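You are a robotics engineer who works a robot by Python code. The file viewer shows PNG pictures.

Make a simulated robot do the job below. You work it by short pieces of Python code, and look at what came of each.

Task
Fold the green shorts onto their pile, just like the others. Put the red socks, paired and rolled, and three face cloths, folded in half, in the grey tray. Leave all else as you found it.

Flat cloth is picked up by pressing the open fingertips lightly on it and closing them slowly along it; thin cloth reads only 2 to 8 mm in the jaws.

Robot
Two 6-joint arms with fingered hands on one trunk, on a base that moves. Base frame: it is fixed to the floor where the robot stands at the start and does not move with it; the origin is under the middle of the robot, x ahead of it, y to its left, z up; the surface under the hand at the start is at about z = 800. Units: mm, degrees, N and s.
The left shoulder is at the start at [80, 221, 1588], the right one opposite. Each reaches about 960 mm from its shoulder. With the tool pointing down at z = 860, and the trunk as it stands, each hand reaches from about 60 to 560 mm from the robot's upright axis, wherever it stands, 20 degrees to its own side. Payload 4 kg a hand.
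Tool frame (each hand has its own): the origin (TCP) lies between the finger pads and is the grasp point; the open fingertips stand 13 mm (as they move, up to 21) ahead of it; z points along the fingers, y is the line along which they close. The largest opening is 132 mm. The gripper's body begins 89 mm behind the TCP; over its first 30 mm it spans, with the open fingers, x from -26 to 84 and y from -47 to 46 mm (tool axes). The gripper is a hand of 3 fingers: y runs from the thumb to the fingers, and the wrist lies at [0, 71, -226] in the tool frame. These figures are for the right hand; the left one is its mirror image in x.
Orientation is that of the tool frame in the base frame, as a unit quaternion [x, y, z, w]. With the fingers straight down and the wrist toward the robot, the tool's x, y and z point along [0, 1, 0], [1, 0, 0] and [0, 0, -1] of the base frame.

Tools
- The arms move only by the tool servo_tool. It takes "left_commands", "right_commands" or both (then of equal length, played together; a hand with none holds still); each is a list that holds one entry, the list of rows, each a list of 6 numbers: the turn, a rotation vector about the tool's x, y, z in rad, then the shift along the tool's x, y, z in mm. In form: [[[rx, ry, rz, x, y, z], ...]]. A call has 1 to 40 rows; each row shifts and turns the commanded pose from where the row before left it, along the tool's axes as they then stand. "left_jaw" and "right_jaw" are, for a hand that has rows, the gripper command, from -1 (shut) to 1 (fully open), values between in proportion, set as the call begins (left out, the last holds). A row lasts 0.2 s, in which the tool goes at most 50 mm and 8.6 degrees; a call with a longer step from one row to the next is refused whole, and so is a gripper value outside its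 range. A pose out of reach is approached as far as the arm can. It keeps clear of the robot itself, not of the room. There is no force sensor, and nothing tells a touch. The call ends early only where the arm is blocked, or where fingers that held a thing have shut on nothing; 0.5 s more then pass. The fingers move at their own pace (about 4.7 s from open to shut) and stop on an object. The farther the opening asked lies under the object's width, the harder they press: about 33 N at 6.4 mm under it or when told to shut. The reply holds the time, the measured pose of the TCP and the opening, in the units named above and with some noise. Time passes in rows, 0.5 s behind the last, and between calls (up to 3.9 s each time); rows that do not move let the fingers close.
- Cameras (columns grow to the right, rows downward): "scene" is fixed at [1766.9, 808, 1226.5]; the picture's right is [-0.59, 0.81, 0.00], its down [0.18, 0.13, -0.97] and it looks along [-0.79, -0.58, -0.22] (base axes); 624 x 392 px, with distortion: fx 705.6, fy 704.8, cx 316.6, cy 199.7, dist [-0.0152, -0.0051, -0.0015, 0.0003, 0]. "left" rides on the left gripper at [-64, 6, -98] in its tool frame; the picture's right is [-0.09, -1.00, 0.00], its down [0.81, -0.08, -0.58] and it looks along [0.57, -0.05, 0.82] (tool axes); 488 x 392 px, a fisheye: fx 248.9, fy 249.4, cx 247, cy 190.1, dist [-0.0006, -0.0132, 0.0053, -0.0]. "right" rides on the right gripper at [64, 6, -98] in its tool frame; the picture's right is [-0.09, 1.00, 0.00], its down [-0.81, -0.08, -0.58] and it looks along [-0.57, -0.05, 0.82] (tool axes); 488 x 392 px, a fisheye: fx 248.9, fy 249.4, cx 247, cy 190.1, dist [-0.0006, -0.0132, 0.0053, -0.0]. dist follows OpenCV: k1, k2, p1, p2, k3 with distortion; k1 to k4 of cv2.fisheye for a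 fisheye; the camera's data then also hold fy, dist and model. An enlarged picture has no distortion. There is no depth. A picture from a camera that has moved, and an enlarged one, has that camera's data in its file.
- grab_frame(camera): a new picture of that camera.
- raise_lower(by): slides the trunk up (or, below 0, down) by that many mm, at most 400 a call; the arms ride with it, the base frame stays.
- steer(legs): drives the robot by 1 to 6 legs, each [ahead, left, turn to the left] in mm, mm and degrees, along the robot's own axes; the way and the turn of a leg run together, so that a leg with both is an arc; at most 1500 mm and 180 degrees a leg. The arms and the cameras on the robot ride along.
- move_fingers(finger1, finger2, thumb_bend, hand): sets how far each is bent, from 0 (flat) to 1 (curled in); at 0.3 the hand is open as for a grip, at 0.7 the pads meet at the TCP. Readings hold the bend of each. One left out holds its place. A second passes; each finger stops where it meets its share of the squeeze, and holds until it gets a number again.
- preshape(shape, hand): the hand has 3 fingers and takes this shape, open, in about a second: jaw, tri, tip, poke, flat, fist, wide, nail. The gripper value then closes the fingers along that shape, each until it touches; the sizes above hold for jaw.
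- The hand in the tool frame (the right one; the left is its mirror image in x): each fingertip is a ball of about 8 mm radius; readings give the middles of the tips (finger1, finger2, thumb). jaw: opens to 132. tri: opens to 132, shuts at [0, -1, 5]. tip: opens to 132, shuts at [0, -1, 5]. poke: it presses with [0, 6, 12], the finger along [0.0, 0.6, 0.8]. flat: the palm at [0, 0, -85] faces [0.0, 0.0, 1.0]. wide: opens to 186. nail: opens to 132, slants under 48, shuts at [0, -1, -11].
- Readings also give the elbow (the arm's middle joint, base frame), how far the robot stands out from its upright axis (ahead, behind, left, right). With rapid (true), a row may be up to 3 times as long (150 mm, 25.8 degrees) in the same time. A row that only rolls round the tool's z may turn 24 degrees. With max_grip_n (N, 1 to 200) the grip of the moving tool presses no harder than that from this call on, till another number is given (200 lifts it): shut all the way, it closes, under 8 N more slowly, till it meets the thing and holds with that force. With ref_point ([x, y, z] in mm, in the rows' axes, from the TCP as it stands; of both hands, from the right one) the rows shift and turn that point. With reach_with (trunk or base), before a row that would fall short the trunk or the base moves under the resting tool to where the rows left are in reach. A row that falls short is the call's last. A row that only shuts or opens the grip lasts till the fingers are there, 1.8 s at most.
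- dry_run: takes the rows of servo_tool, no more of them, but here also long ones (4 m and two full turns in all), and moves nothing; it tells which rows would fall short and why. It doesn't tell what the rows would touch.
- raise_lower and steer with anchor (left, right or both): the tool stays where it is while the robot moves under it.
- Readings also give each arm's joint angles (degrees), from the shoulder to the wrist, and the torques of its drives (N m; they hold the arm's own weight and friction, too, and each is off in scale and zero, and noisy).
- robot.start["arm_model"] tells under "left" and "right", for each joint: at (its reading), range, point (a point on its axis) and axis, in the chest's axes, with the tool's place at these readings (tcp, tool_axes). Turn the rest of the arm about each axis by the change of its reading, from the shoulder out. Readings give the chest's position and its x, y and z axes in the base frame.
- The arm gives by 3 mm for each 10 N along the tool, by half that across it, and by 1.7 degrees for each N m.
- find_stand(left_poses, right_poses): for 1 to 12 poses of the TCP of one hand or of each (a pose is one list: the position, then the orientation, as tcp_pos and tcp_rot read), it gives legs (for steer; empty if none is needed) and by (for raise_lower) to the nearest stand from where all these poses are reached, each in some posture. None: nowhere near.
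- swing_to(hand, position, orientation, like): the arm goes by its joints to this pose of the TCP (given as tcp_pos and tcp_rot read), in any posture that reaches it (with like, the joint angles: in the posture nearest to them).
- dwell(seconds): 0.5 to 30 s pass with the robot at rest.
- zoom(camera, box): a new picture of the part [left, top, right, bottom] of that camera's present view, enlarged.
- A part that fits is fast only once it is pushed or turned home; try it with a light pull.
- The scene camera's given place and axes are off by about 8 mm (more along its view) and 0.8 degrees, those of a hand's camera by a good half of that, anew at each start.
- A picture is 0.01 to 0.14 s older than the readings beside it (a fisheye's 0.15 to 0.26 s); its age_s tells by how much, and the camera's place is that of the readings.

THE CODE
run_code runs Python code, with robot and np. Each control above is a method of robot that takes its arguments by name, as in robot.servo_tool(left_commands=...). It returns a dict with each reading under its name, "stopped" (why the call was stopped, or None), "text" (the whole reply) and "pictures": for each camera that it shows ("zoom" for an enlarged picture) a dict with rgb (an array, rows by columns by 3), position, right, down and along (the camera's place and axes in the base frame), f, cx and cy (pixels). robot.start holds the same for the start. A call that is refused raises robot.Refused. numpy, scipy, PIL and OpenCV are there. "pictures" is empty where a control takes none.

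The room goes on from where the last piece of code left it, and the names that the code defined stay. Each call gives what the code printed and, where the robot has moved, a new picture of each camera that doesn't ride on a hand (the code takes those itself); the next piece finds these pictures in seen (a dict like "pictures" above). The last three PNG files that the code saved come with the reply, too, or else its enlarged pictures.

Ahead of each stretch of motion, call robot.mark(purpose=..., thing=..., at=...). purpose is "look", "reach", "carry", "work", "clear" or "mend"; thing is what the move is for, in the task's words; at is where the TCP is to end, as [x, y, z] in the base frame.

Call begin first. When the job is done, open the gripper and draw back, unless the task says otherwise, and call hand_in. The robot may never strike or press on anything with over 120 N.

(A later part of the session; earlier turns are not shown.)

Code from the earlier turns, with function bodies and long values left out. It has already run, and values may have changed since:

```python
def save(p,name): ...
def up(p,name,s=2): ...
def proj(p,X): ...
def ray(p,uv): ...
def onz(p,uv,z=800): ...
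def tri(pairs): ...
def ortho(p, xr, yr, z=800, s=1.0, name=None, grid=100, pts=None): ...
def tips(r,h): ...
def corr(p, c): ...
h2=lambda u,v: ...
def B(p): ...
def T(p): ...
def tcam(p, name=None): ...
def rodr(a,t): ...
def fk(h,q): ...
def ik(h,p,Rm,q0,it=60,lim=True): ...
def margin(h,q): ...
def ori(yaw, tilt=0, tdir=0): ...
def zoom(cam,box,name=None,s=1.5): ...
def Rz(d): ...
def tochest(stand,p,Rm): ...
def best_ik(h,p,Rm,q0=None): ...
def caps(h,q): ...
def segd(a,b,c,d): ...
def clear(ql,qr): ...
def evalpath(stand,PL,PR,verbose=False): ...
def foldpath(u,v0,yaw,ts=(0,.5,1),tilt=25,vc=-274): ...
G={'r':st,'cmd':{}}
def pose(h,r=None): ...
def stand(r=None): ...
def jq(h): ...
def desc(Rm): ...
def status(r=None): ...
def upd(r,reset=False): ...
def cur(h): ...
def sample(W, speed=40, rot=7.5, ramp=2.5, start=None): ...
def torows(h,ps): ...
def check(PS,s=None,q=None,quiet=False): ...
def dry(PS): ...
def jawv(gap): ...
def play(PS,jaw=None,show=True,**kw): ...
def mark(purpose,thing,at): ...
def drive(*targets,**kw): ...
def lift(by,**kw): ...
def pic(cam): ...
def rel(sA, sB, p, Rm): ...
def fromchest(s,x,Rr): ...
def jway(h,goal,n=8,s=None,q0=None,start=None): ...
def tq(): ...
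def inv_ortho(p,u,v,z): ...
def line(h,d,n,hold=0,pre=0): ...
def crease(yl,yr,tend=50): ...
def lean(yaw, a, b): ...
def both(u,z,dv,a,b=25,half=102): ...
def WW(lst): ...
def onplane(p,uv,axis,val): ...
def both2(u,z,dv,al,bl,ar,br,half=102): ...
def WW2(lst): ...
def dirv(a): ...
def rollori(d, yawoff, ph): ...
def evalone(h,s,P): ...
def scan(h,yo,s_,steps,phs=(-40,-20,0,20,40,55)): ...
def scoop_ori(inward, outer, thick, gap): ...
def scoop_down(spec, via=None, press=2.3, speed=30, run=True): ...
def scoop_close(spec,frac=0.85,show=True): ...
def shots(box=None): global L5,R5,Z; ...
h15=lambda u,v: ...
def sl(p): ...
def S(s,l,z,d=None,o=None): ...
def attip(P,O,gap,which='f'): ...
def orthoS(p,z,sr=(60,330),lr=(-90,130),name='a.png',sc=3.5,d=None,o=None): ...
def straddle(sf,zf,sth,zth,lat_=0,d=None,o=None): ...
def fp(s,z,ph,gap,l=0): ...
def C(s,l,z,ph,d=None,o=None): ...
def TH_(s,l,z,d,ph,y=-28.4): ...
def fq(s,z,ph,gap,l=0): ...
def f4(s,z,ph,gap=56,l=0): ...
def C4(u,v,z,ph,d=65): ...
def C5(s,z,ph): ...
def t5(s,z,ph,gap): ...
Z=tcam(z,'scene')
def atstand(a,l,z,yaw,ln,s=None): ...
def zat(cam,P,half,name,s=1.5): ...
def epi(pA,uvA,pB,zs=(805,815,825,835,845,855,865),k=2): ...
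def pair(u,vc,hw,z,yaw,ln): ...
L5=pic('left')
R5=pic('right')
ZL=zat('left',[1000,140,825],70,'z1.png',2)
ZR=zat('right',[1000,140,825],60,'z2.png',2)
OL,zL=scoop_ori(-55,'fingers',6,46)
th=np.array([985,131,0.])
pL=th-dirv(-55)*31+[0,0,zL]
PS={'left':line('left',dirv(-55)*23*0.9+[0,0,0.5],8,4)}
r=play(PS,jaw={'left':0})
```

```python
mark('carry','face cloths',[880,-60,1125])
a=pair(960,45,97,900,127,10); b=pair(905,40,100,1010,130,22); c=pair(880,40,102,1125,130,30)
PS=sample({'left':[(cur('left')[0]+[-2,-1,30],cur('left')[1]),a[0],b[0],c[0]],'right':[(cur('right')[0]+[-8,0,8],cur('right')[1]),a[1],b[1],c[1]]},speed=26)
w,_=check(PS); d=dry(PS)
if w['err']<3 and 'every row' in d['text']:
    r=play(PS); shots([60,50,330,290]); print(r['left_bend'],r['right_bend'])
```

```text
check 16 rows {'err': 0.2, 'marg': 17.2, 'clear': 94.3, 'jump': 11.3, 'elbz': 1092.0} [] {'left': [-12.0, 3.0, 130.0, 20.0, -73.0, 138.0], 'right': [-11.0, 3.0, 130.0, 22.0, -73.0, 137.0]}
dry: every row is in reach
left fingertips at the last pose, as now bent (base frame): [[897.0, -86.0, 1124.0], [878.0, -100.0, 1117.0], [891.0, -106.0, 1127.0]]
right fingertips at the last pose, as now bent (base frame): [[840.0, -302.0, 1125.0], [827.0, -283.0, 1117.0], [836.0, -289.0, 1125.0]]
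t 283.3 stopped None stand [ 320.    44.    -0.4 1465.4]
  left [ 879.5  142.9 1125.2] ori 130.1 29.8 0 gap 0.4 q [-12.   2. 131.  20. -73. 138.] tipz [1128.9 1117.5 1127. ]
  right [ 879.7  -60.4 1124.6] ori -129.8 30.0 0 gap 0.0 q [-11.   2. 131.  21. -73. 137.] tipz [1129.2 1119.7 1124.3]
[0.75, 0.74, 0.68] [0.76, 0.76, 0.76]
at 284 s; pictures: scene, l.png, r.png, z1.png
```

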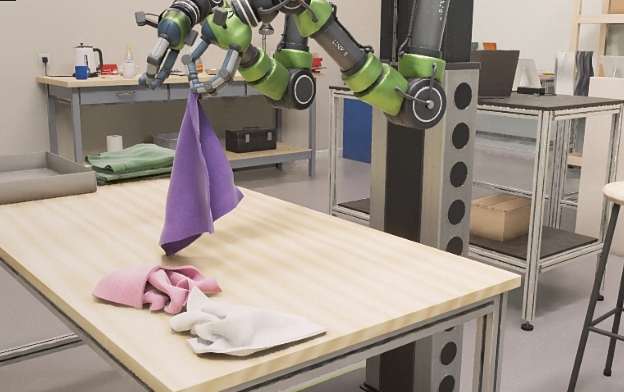

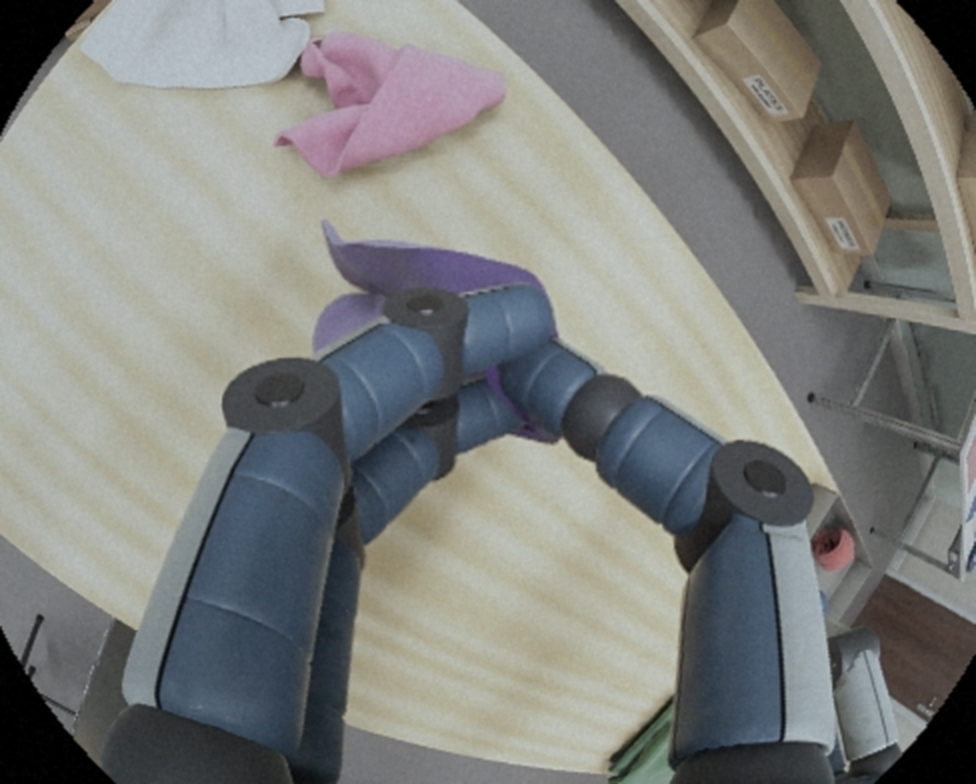

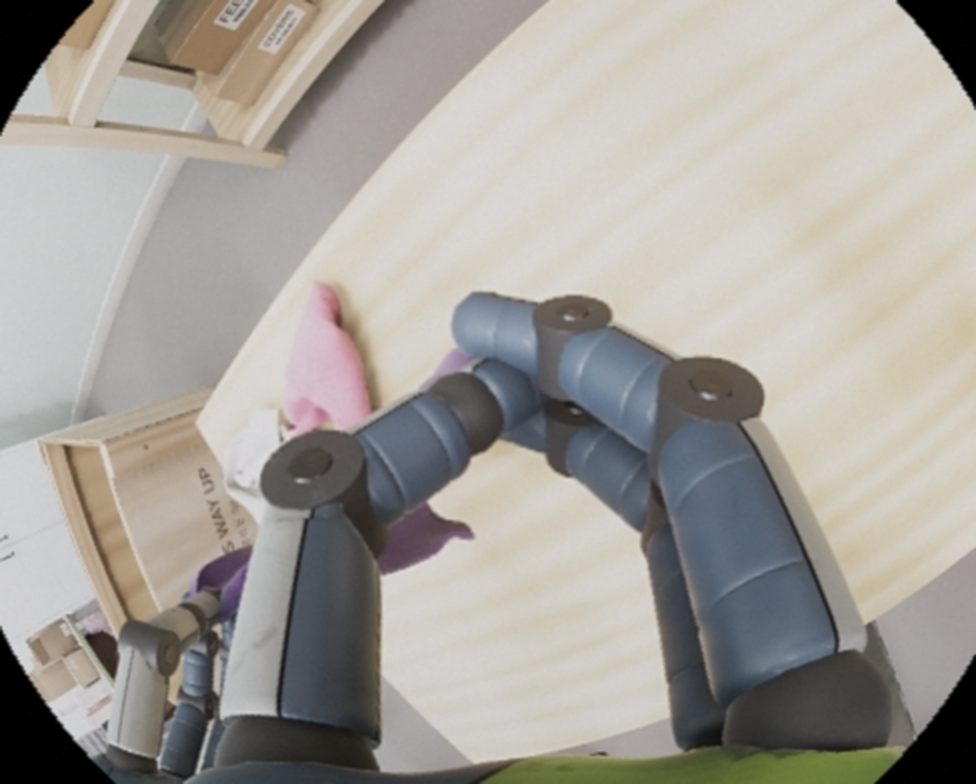

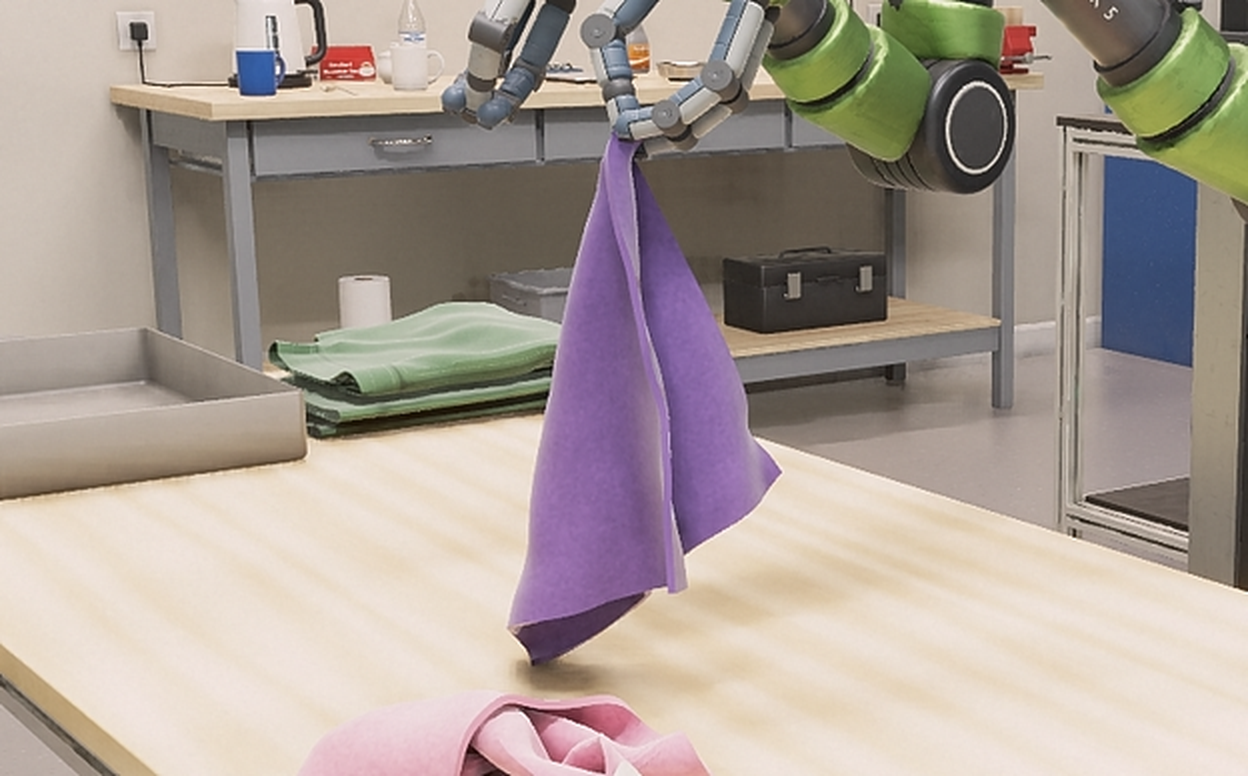

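```python
print(tri([(Z,h2(781,472)),(R5,h2(473,537))]))
print('other',tri([(Z,h2(678,592)),(L5,h2(326,222))]))
C=tri([(Z,h2(781,472)),(R5,h2(473,537))])[0]
ZR=zat('right',C+[20,20,10],45,'z2.png',1.6); ZS=zat('scene',C+[20,20,10],40,'z3.png',1.6); ZL=zat('left',pose('left')[0],60,'z1.png',1.6)
```

```text
(array([802.1, 142.3, 920.3]), [10.8, 10.8])
other (array([898.3, 201.7, 883.3]), [2.9, 2.9])
at 289 s; pictures: z2.png, z3.png, z1.png
```

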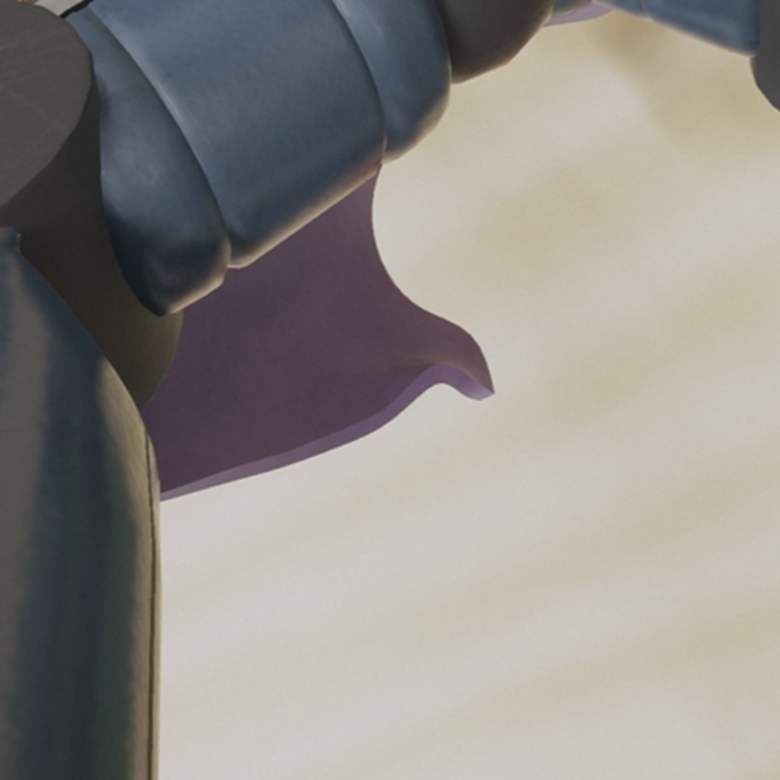

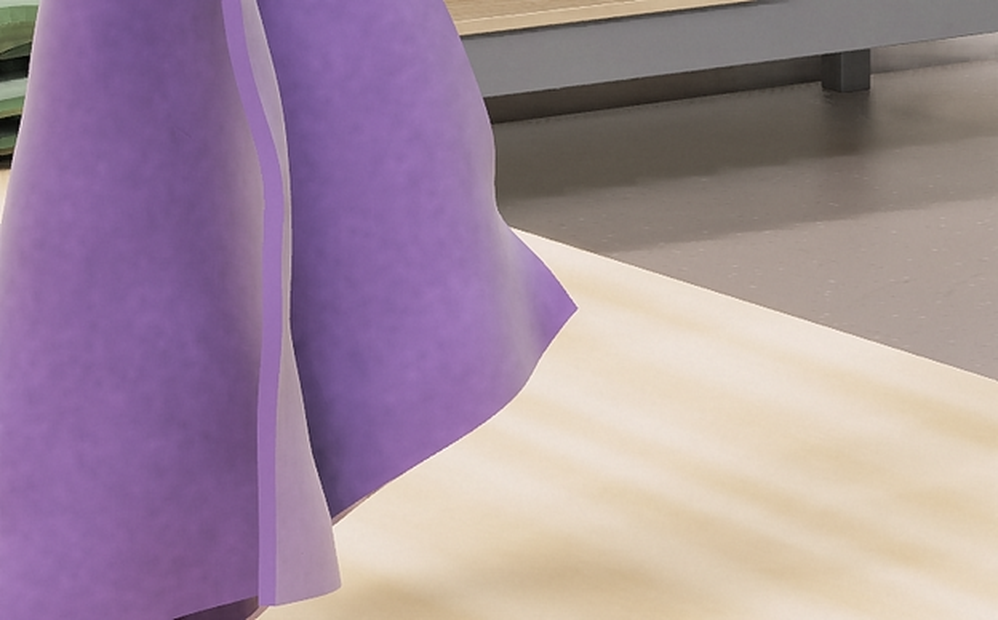

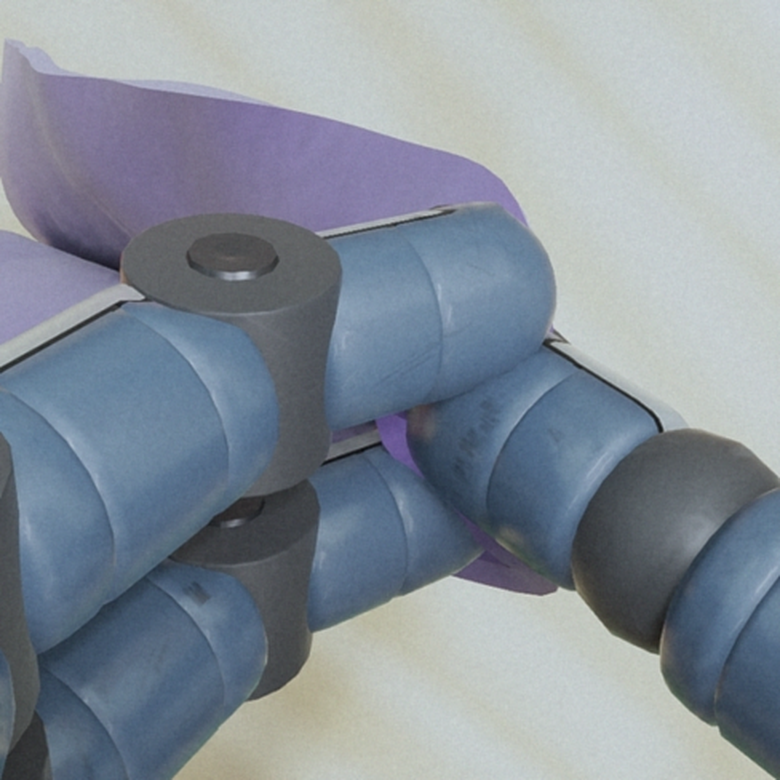

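```python
k=1.6
print(tri([(ZS,(577/k,308/k)),(ZR,(490/k,395/k))]))
print('kink top edge',tri([(ZS,(497/k,212/k)),(ZR,(440/k,372/k))]))
print('kink low edge',tri([(ZS,(520/k,392/k)),(ZR,(440/k,315/k))]))
def epi2(pA,uvA,pB,axis,vals,k=1.6):
    for x in vals:
        X=onplane(pA,[uvA],axis,x)[0]; print(X,(proj(pB,X)*k).round())
print('top edge'); epi2(ZS,(470/k,70/k),ZR,1,(90,110,130,150,170))
print('low edge'); epi2(ZS,(400/k,475/k),ZR,1,(70,90,110,130,150))
print(G['r']['left_bend'])
r=robot.grab_frame(camera='scene'); print(r.get('left_bend'))
```

```text
(array([799.9, 155.7, 926.9]), [2.3, 2.3])
kink top edge (array([815.4, 144.4, 950.1]), [2.9, 2.9])
kink low edge (array([821.7, 165.4, 911.6]), [1.7, 1.7])
top edge
[786.   90.  974.7] [646. 452.]
[798.2 110.  979. ] [535. 456.]
[810.4 130.  983.3] [428. 460.]
[822.6 150.  987.6] [324. 464.]
[834.9 170.  991.9] [222. 467.]
low edge
[796.7  70.  868.1] [810. 154.]
[808.5  90.  874.1] [720. 164.]
[820.3 110.  880.2] [632. 175.]
[832.1 130.  886.2] [545. 185.]
[844.  150.  892.3] [460. 195.]
[0.75, 0.74, 0.68]
None
at 289 s; pictures: none, as the robot has not moved
```

```python
s=stand(); pl=cur('left')
for ln in (45,55,65,75):
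  for yaw in (-90,-75,-105):
    O=ori(yaw,ln,yaw+90); P=np.array([838,160,925.])
    print(ln,yaw,evalpath(s,[pl,pl],[(P-O[:,2]*70,O),(P,O)]))
for zc in (1465,1540):
  for yr in (-90,-60,-40,-20):
    seq=[(880,1135,30),(865,1050,28),(990,935,28),(930,900,25),(880,826,20)]
    PL=[pair(u,-775,105,z,130,l)[0] for u,z,l in seq]; PR=[pair(u,-775,105,z,-yr,l+5)[1] for u,z,l in seq]
    print(zc,yr,evalpath((325,-775,0,zc),PL,PR))
```

```text
45 -90 [  17.2   46.7    0.1 1089.1]
45 -75 [  17.2   44.4    0.1 1089.1]
45 -105 [  17.2   -0.8    0.1 1092.1]
55 -90 [  17.2   61.6    0.1 1089.2]
55 -75 [  17.2   62.7    0.1 1089.2]
55 -105 [  12.4    7.5    0.1 1090.7]
65 -90 [  17.2   78.8    0.1 1089.4]
65 -75 [  17.2   83.     0.1 1089. ]
65 -105 [   0.    23.6    9.1 1090.4]
75 -90 [   0.    96.4   28.6 1089.8]
75 -75 [  17.2  104.1    0.1 1089. ]
75 -105 [   1.9   39.7    0.2 1091. ]
1465 -90 [  15.5  110.3    0.2 1088.3]
1465 -60 [   0.   109.4    6.7 1093.2]
1465 -40 [   0.   102.3   92.  1093.2]
1465 -20 [   0.    95.4  176.7 1093.2]
1540 -90 [  22.7  110.3    0.2 1163.6]
1540 -60 [   9.6  110.3    0.2 1163.7]
1540 -40 [   0.    94.5   14.4 1163.7]
1540 -20 [   0.    80.    80.1 1163.7]
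at 289 s; pictures: none, as the robot has not moved
```

```python
O=ori(-86,70,4); P=np.array([836,157,929.]); pre=P-O[:,2]*70
mark('mend','face cloths',P)
PS=sample({'right':[(np.array([815,-30,1050.]),ori(-112,45,5)),(np.array([765,80,975.]),ori(-92,65,5)),(pre,O)]},speed=38)
w,_=check(PS); d=dry(PS)
if w['err']<3 and w['clear']>20 and 'every row' in d['text']:
    r=play(PS,jaw={'right':52},max_grip_n=12); shots([130,130,300,270]); print(r['left_bend'])
```

```text
check 12 rows {'err': 0.3, 'marg': 15.5, 'clear': 103.9, 'jump': 22.8, 'elbz': 1089.1} [] {'right': [-56.0, -13.0, 99.0, -41.0, -15.0, 146.0]}
dry: every row is in reach
right fingertips at the last pose, as now bent (base frame): [[789.0, -48.0, 964.0], [781.0, -50.0, 941.0], [781.0, -54.0, 954.0]]
t 291.6 stopped None stand [ 319.9   44.    -0.4 1465.4]
  left [ 879.5  143.3 1125.2] ori 130.1 29.7 0 gap 0.4 q [-12.   2. 131.  20. -73. 138.] tipz [1128.8 1117.6 1127. ]
  right [770.2 153.9 952.8] ori -86.0 70.0 4 gap 52.2 q [-57. -13.  99. -43. -16. 148.] tipz [961.8 939.  950.6]
[0.75, 0.74, 0.68]
at 292 s; pictures: scene, l.png, r.png, z1.png
```

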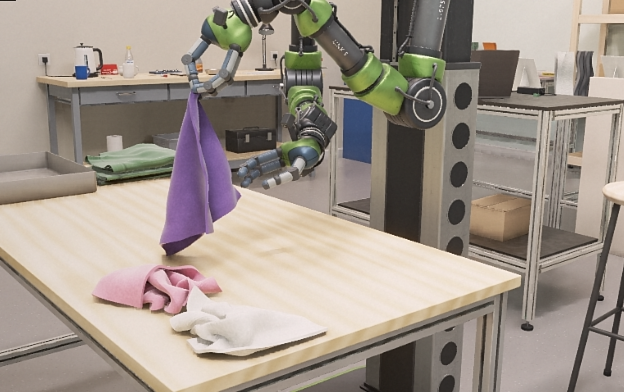

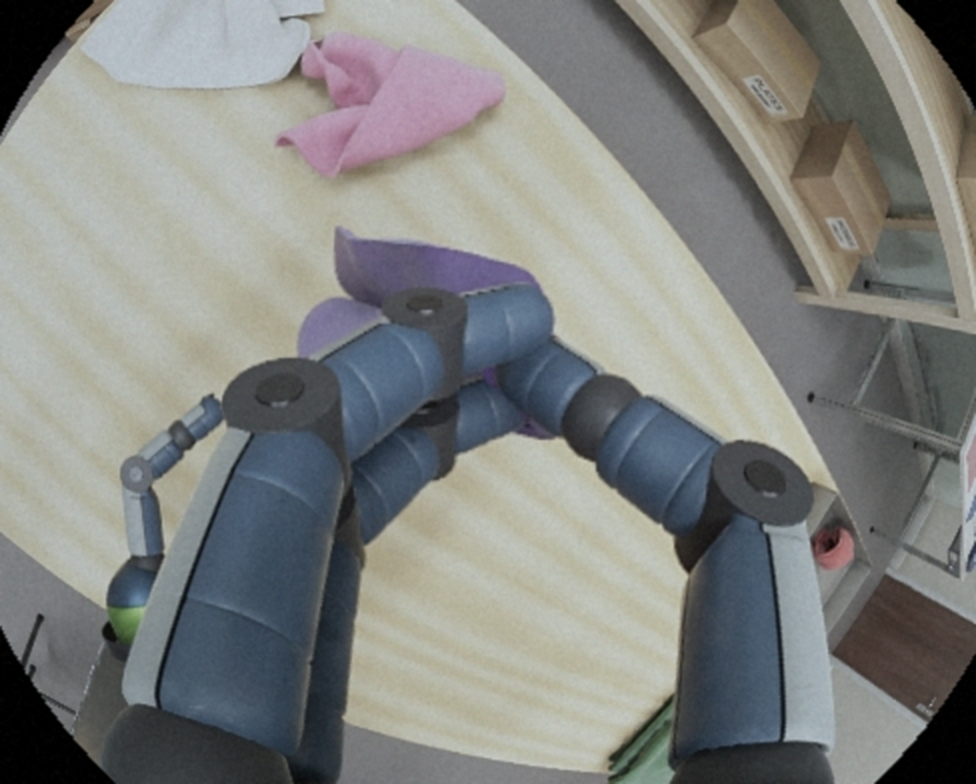

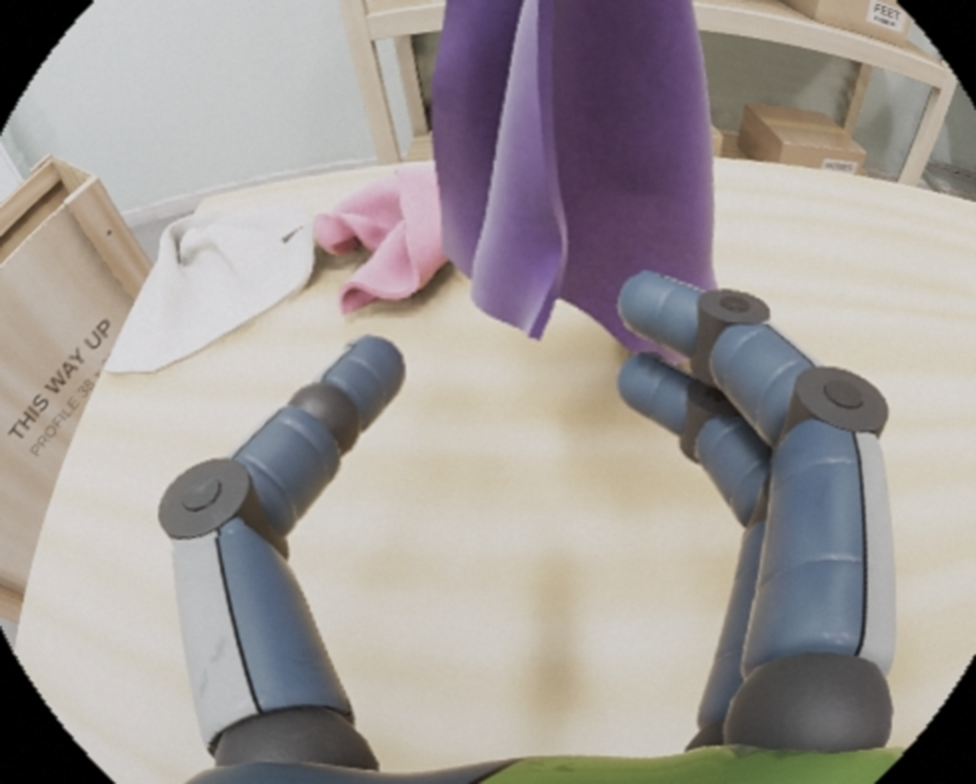

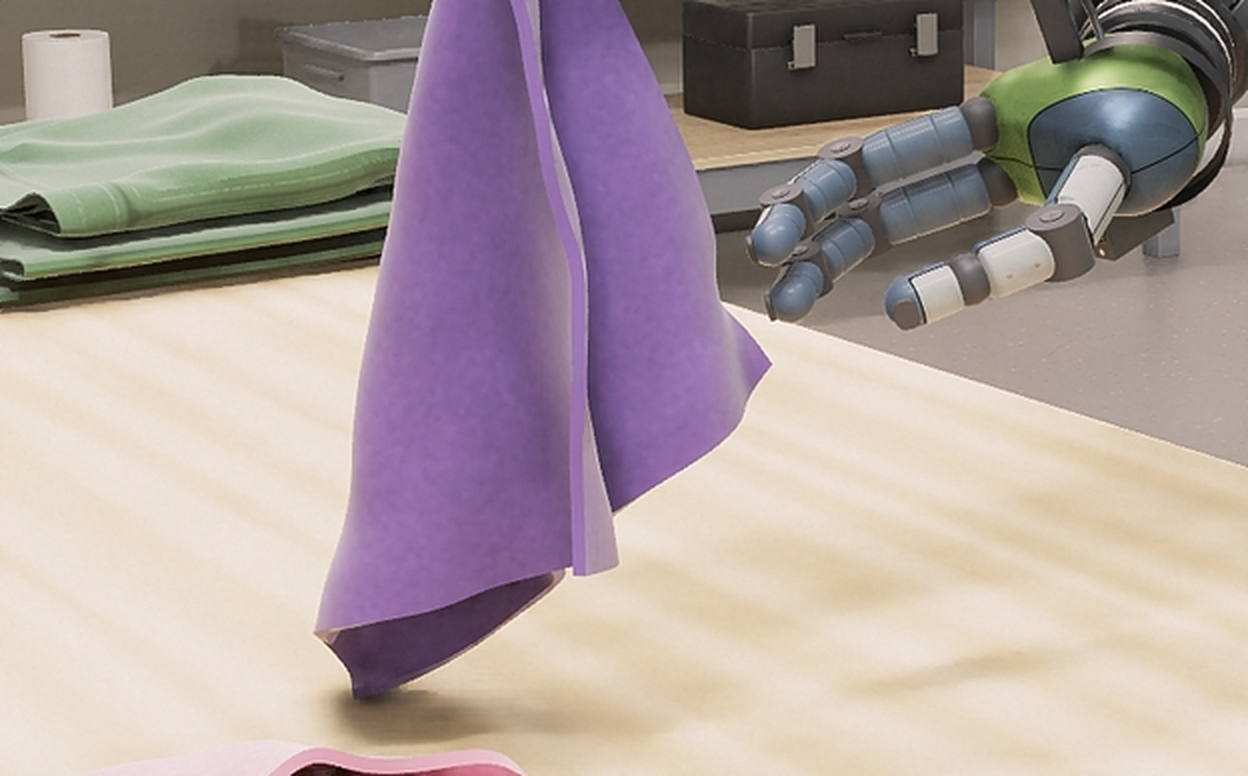

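```python
C,res=tri([(Z,h2(771,364)),(R5,h2(537,338))]); print(C,res)
P=np.array([C[0]+35,159,C[2]+1])
PS=sample({'right':[(P,O)]},speed=18)
w,_=check(PS)
if w['err']<3 and abs(C[0]-800)<12:
    play(PS,show=False); R5=pic('right'); up(R5,'r0.png')
    r=play({'right':line('right',[0,0,0],1,11)},jaw={'right':0},max_grip_n=12); 
    R5=pic('right'); up(R5,'r.png'); Z=tcam(zoom('scene',[170,150,290,240],'z1.png',1.6),'scene'); print(r['right_bend'],r['left_bend'])
```

```text
[799.9 147.6 927.8] [1.8, 1.8]
check 7 rows {'err': 0.2, 'marg': 27.4, 'clear': 94.0, 'jump': 6.9, 'elbz': 1089.0} [] {'right': [-48.0, -5.0, 87.0, -12.0, -8.0, 116.0]}
t 298.4 stopped None stand [ 320.    44.    -0.4 1465.4]
  left [ 879.6  143.4 1125.1] ori 130.1 29.7 0 gap 0.4 q [-12.   2. 131.  20. -73. 138.] tipz [1128.7 1117.5 1126.9]
  right [835.3 160.3 928.8] ori -86.0 70.0 4 gap 0.0 q [-48.  -5.  88. -16.  -8. 120.] tipz [938.3 916.  926.9]
[0.71, 0.71, 0.7] [0.75, 0.74, 0.68]
at 299 s; pictures: scene, r0.png, r.png, z1.png
```

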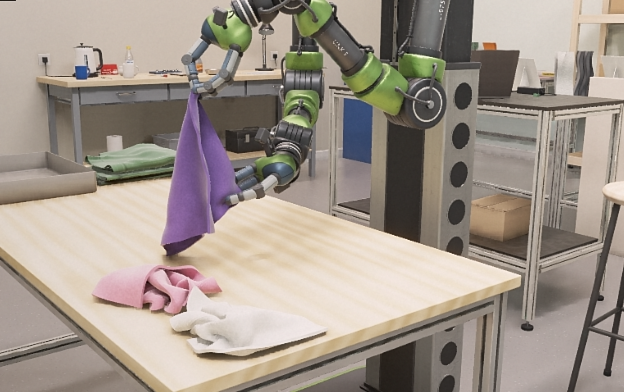

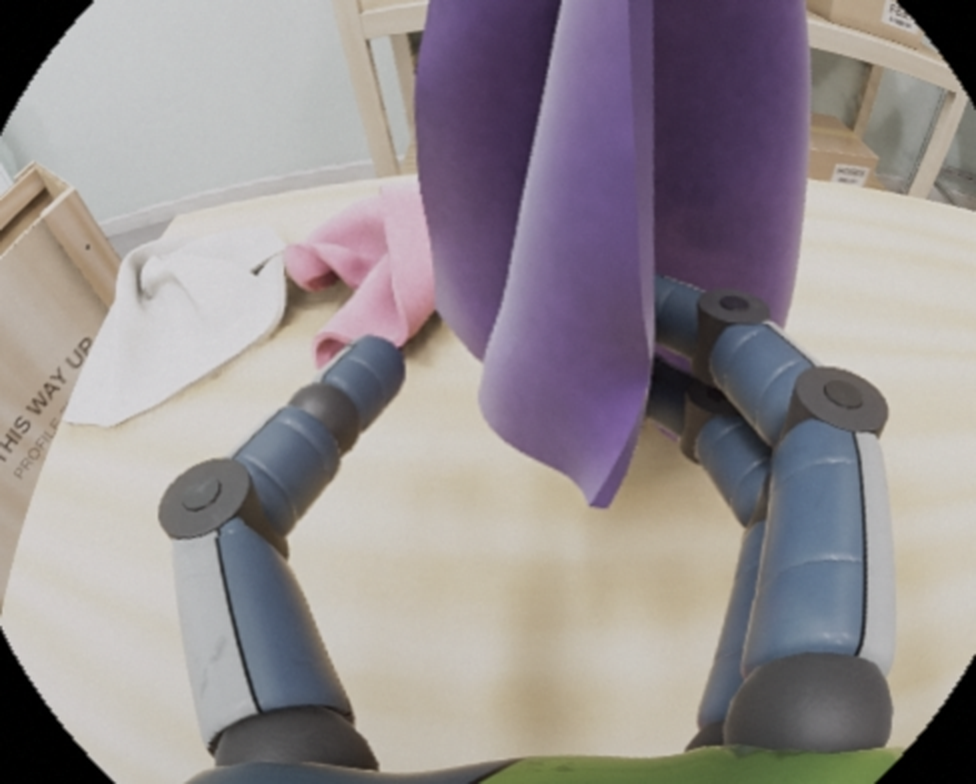

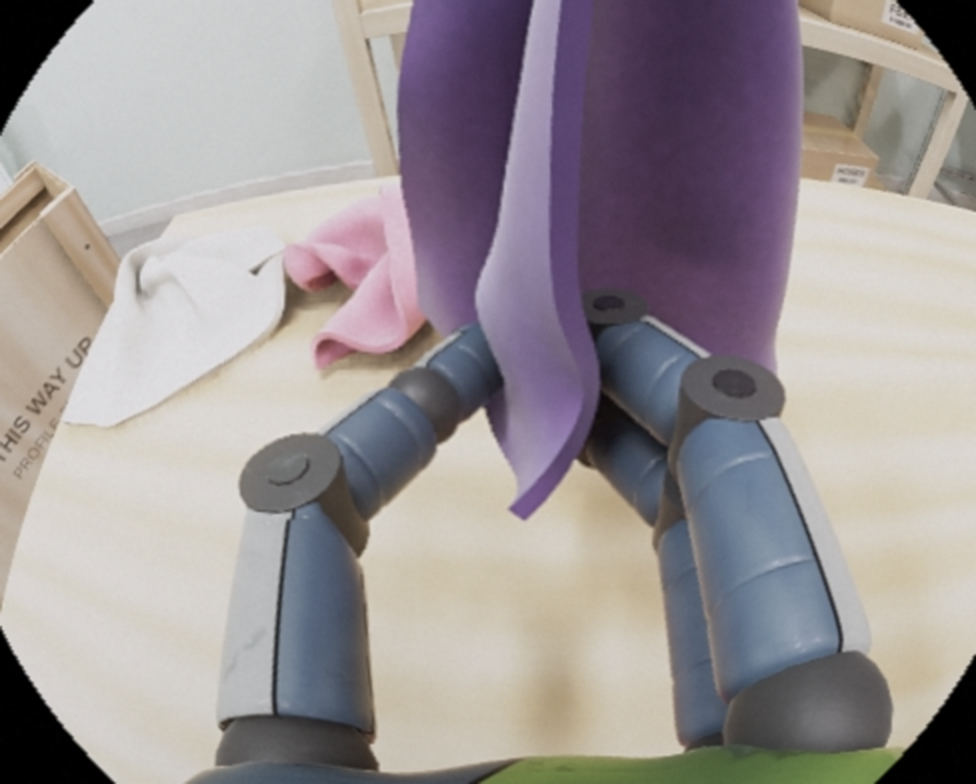

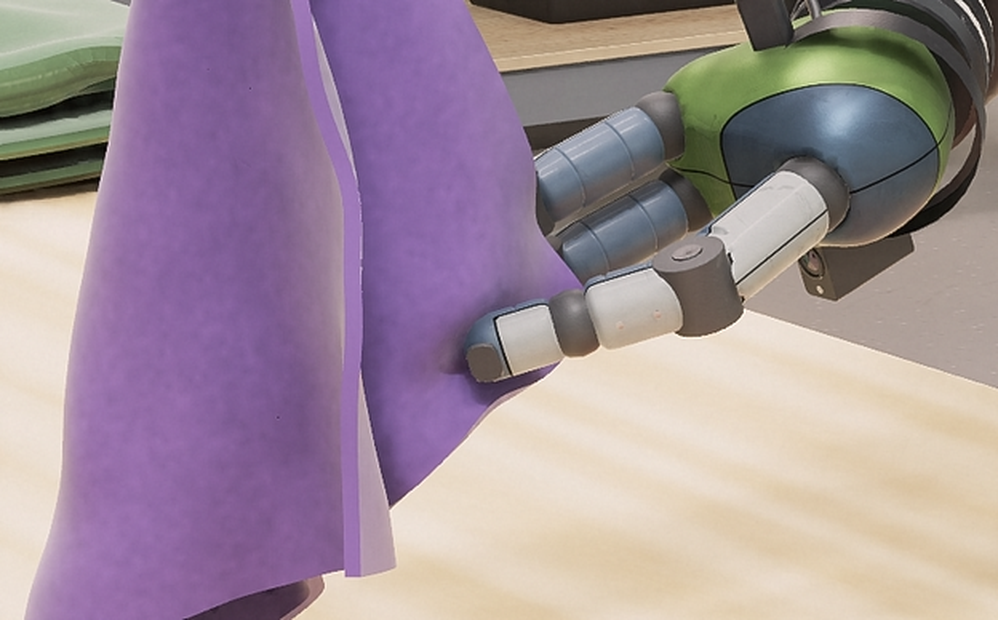

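```python
mark('carry','face cloths',[875,-48,1125])
PS=sample({'right':[(np.array([835,75,955.]),ori(-86,58,4)),(np.array([850,-5,1020.]),ori(-85,46,5)),(np.array([875,-48,1122.]),ori(-85,38,5))]},speed=26,rot=5)
w,_=check(PS); d=dry(PS); print([round(np.linalg.norm(p-cur('left')[0])) for p,_ in PS['right']])
if w['err']<3 and w['clear']>20 and 'every row' in d['text']:
    r=play(PS); shots([60,50,330,290]); print(r['left_bend'],r['right_bend'])
```

```text
check 15 rows {'err': 0.2, 'marg': 19.3, 'clear': 75.5, 'jump': 13.2, 'elbz': 1089.0} [] {'right': [-8.0, 5.0, 128.0, 38.0, -92.0, 94.0]}
dry: every row is in reach
right fingertips at the last pose, as now bent (base frame): [[843.0, -284.0, 1125.0], [825.0, -280.0, 1110.0], [836.0, -269.0, 1118.0]]
[201, 197, 193, 190, 188, 186, 185, 184, 183, 183, 183, 185, 187, 189, 190]
t 302.3 stopped None stand [ 320.    44.    -0.4 1465.4]
  left [ 879.6  143.  1125.3] ori 130.1 29.7 0 gap 0.4 q [-12.   2. 131.  20. -73. 138.] tipz [1128.9 1117.7 1127.1]
  right [ 875.   -46.6 1121.8] ori -85.0 38.0 5 gap 0.0 q [ -8.   4. 129.  38. -93.  95.] tipz [1124.8 1110.2 1117.4]
[0.75, 0.74, 0.68] [0.71, 0.71, 0.7]
at 303 s; pictures: scene, l.png, r.png, z1.png
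```

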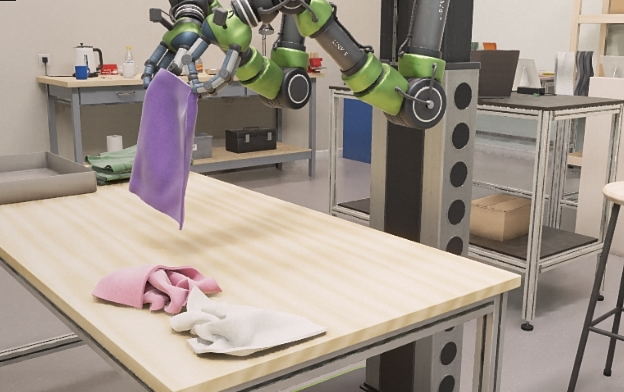

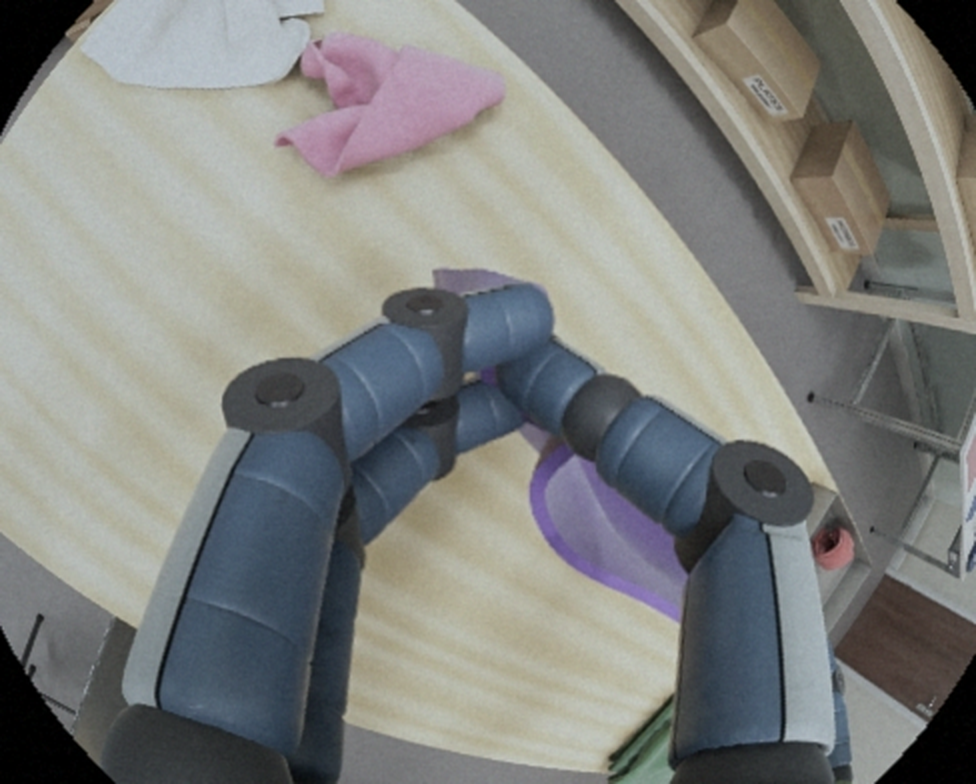

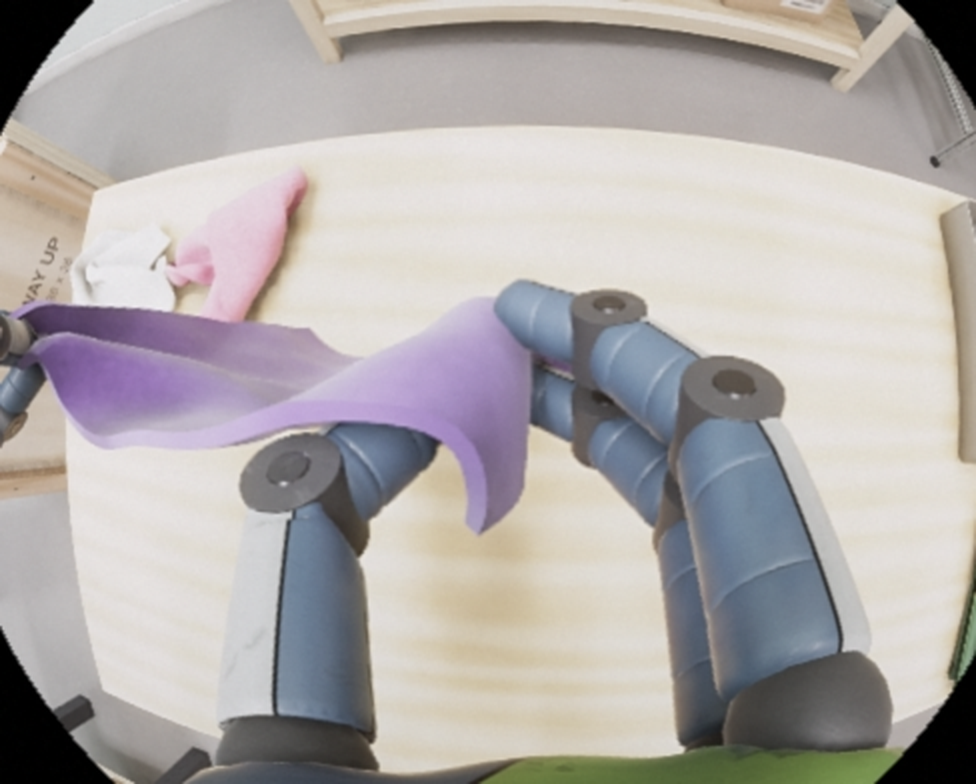

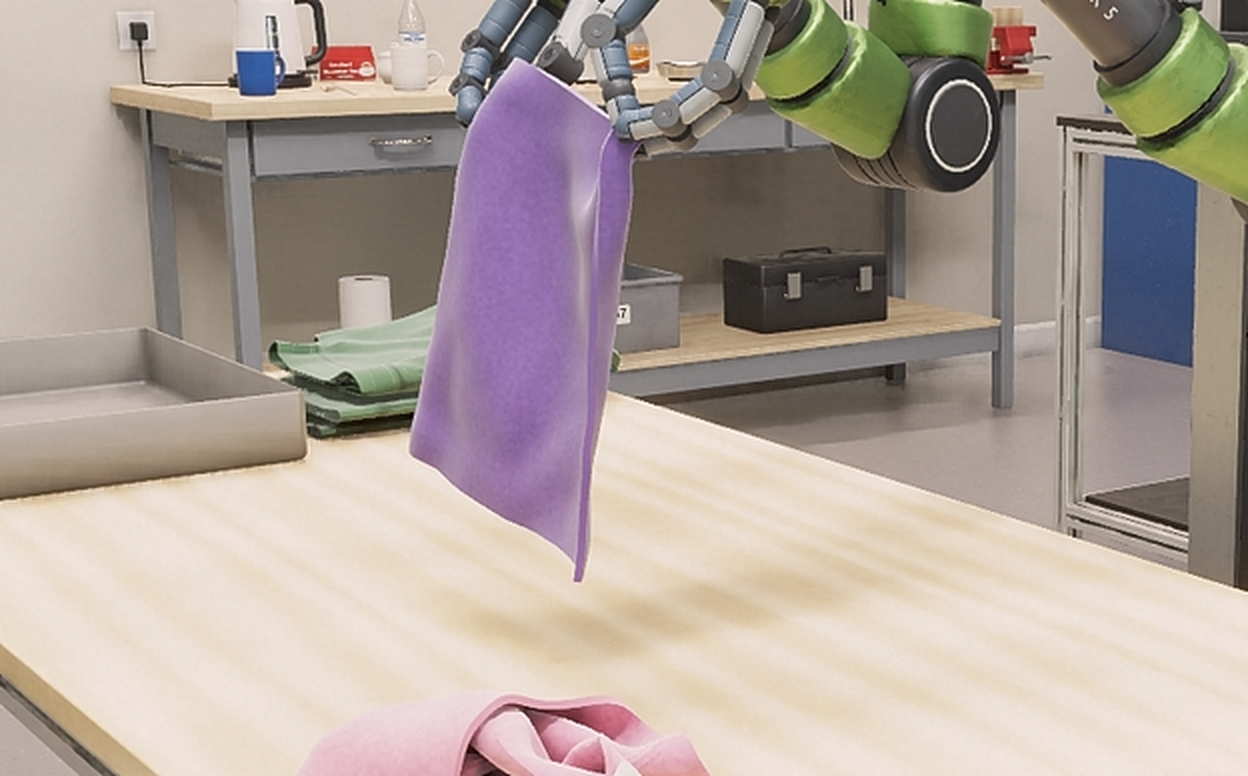

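```python
Z=tcam(zoom('scene',[60,50,330,290],'z1.png',2),'scene'); 
ZR=zat('right',[885,50,900],80,'z2.png',2); ZL=zat('left',[885,80,900],80,'z3.png',2)
```

```text
at 304 s; pictures: z1.png, z2.png, z3.png
```

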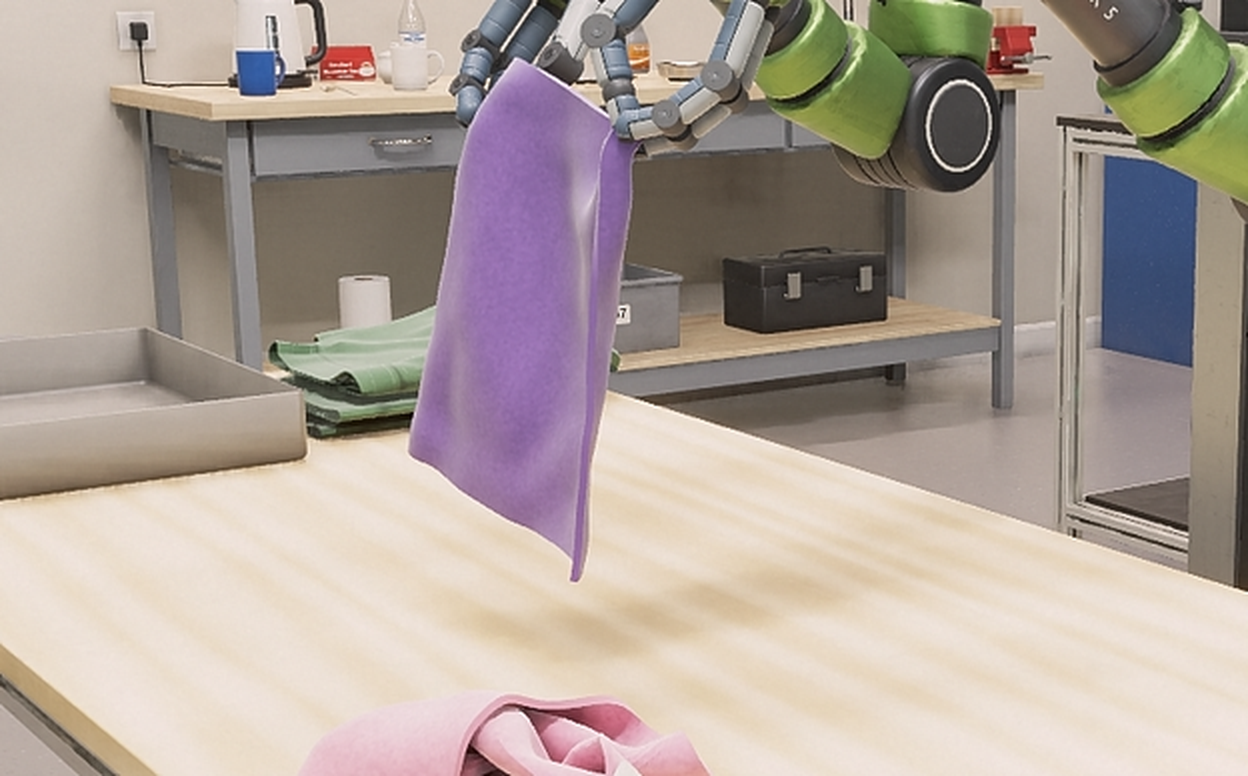

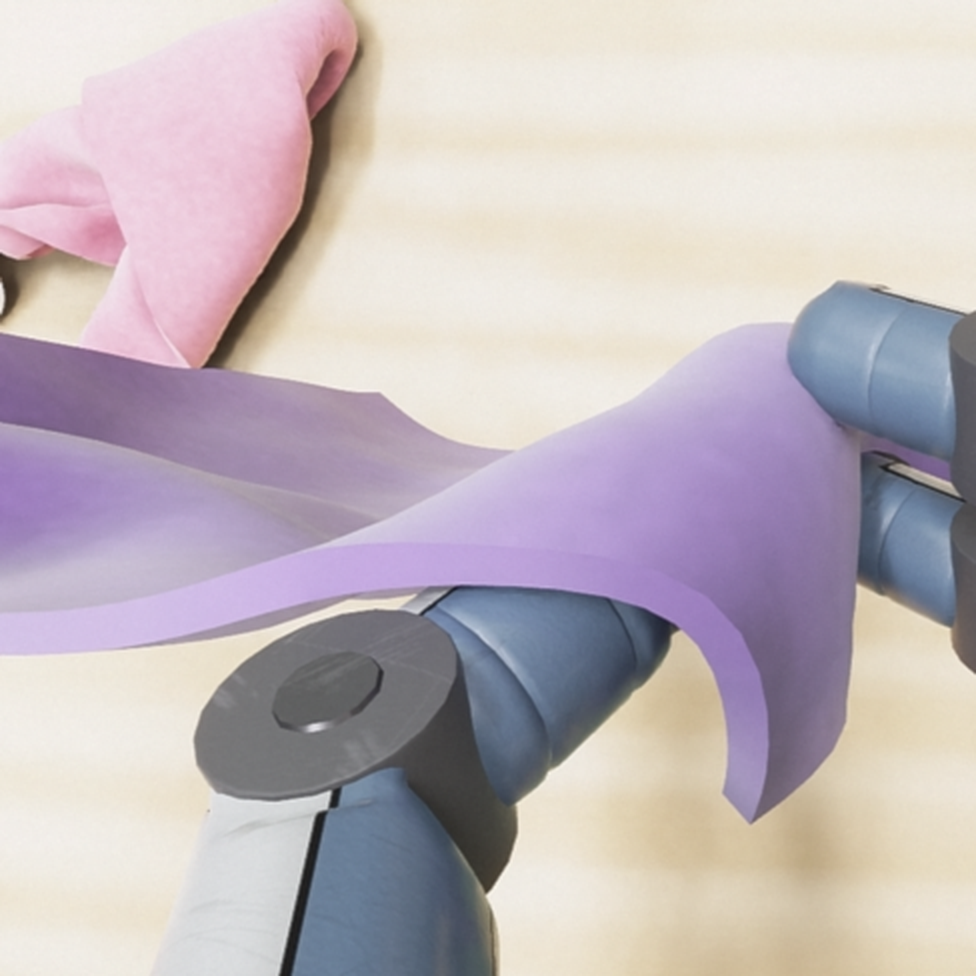

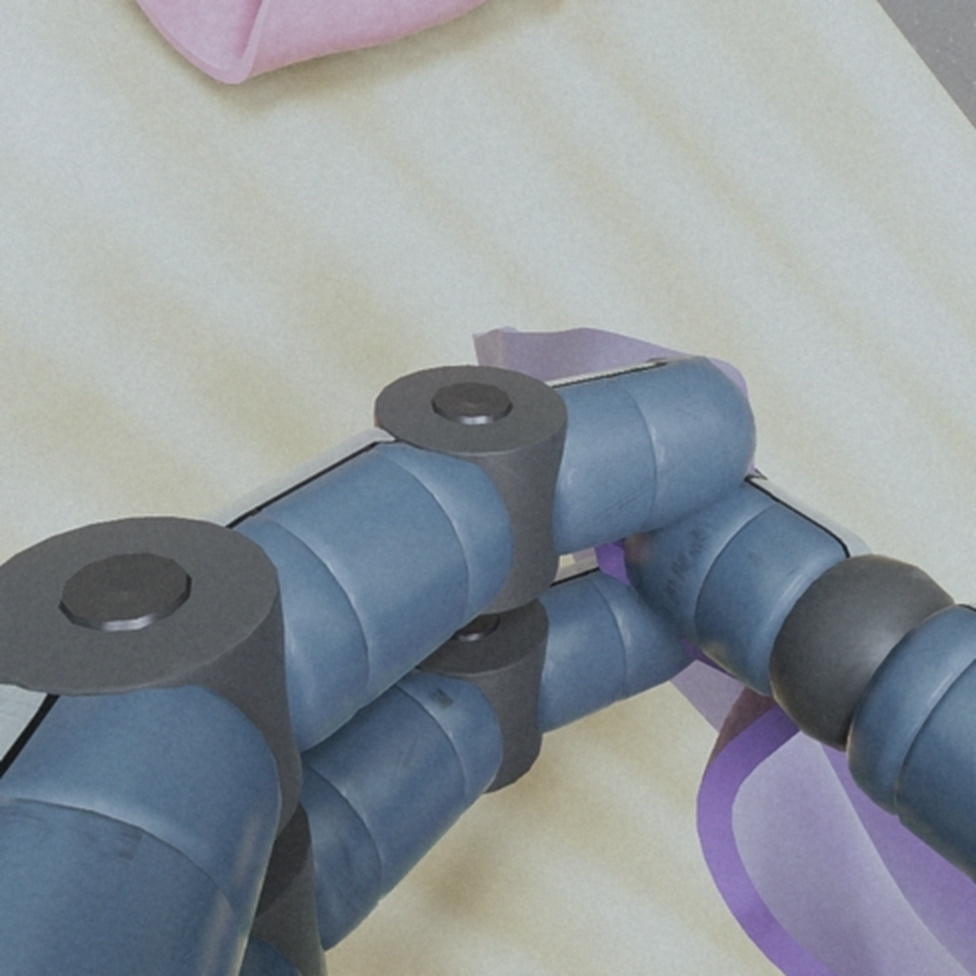

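```python
print('BL',tri([(Z,h2(576,580)),(ZL,h2(474,335)),(ZR,h2(380,393))]))
print('BR'); print(onplane(Z,[h2(409,453)],0,890),onplane(Z,[h2(409,453)],0,880),onplane(Z,[h2(409,453)],0,870))
for u_ in (890,880,870): print(proj(ZR,onplane(Z,[h2(409,453)],0,u_)[0])*2)
print('top',onplane(Z,[h2(518,60)],0,880))
up(pic('right'),'r.png')
```

```text
BL (array([918.9, 122.3, 876. ]), [3.8, 1.8, 2.7])
BR
[[ 890.  -156.3  894.6]] [[ 880.  -179.6  889.2]] [[ 870.  -202.9  883.7]]
[1174.68076578  482.10559972]
[1241.71456522  513.80374145]
[1307.32909533  544.89271235]
top [[ 880.     5.  1156.6]]
at 304 s; pictures: r.png
```

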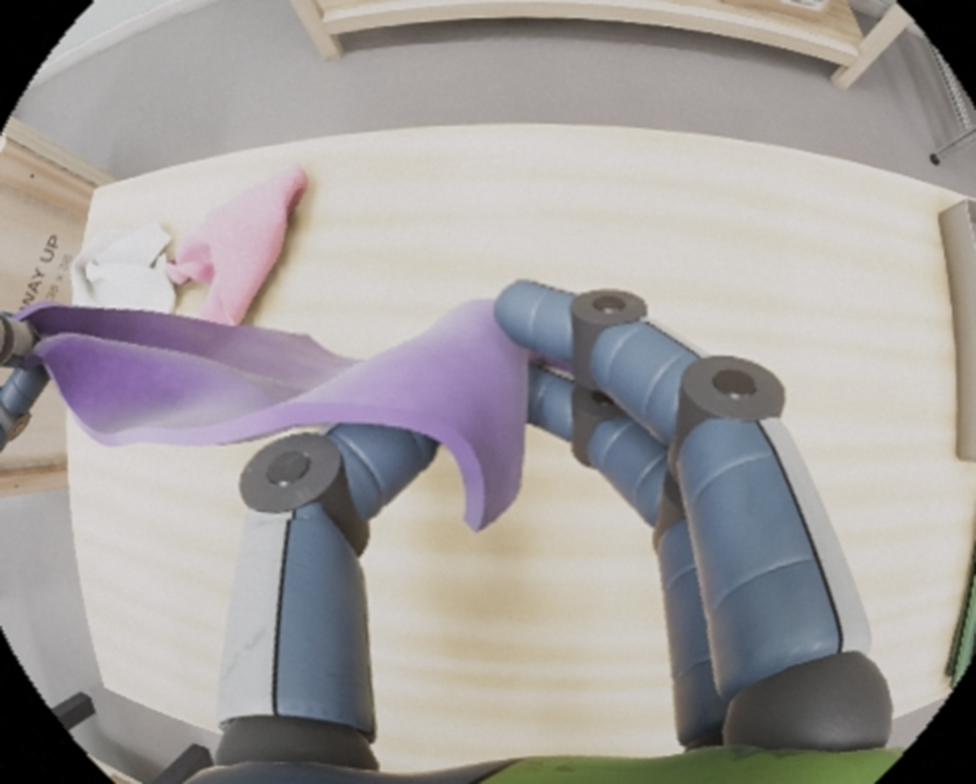

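```python
def foldpose(u,z,lnL,lnR,vc=-775,yl=130,yr=-85,dzr=-24,dur=0,vl=116,vr=-76):
    return (np.array([u,vc+vl,z],float),ori(yl,lnL,0)),(np.array([u+dur,vc+vr,z+dzr],float),ori(yr,lnR,5))
seq=[foldpose(818,1075,28,36),foldpose(845,1040,26,34),foldpose(960,935,22,30),foldpose(905,880,18,26,dzr=-15,dur=12),foldpose(860,826,12,22,dzr=3,dur=24)]
for su in (320,300,280,260):
    print(su,evalpath((su,-760,0,1465),[a for a,b in seq],[b for a,b in seq]))
```

```text
320 [  13.1   96.1    0.1 1088.3]
300 [  16.    96.1    0.  1088.3]
280 [  19.    96.1    0.2 1088.7]
260 [  22.1   96.1    0.1 1090. ]
at 304 s; pictures: none, as the robot has not moved
```

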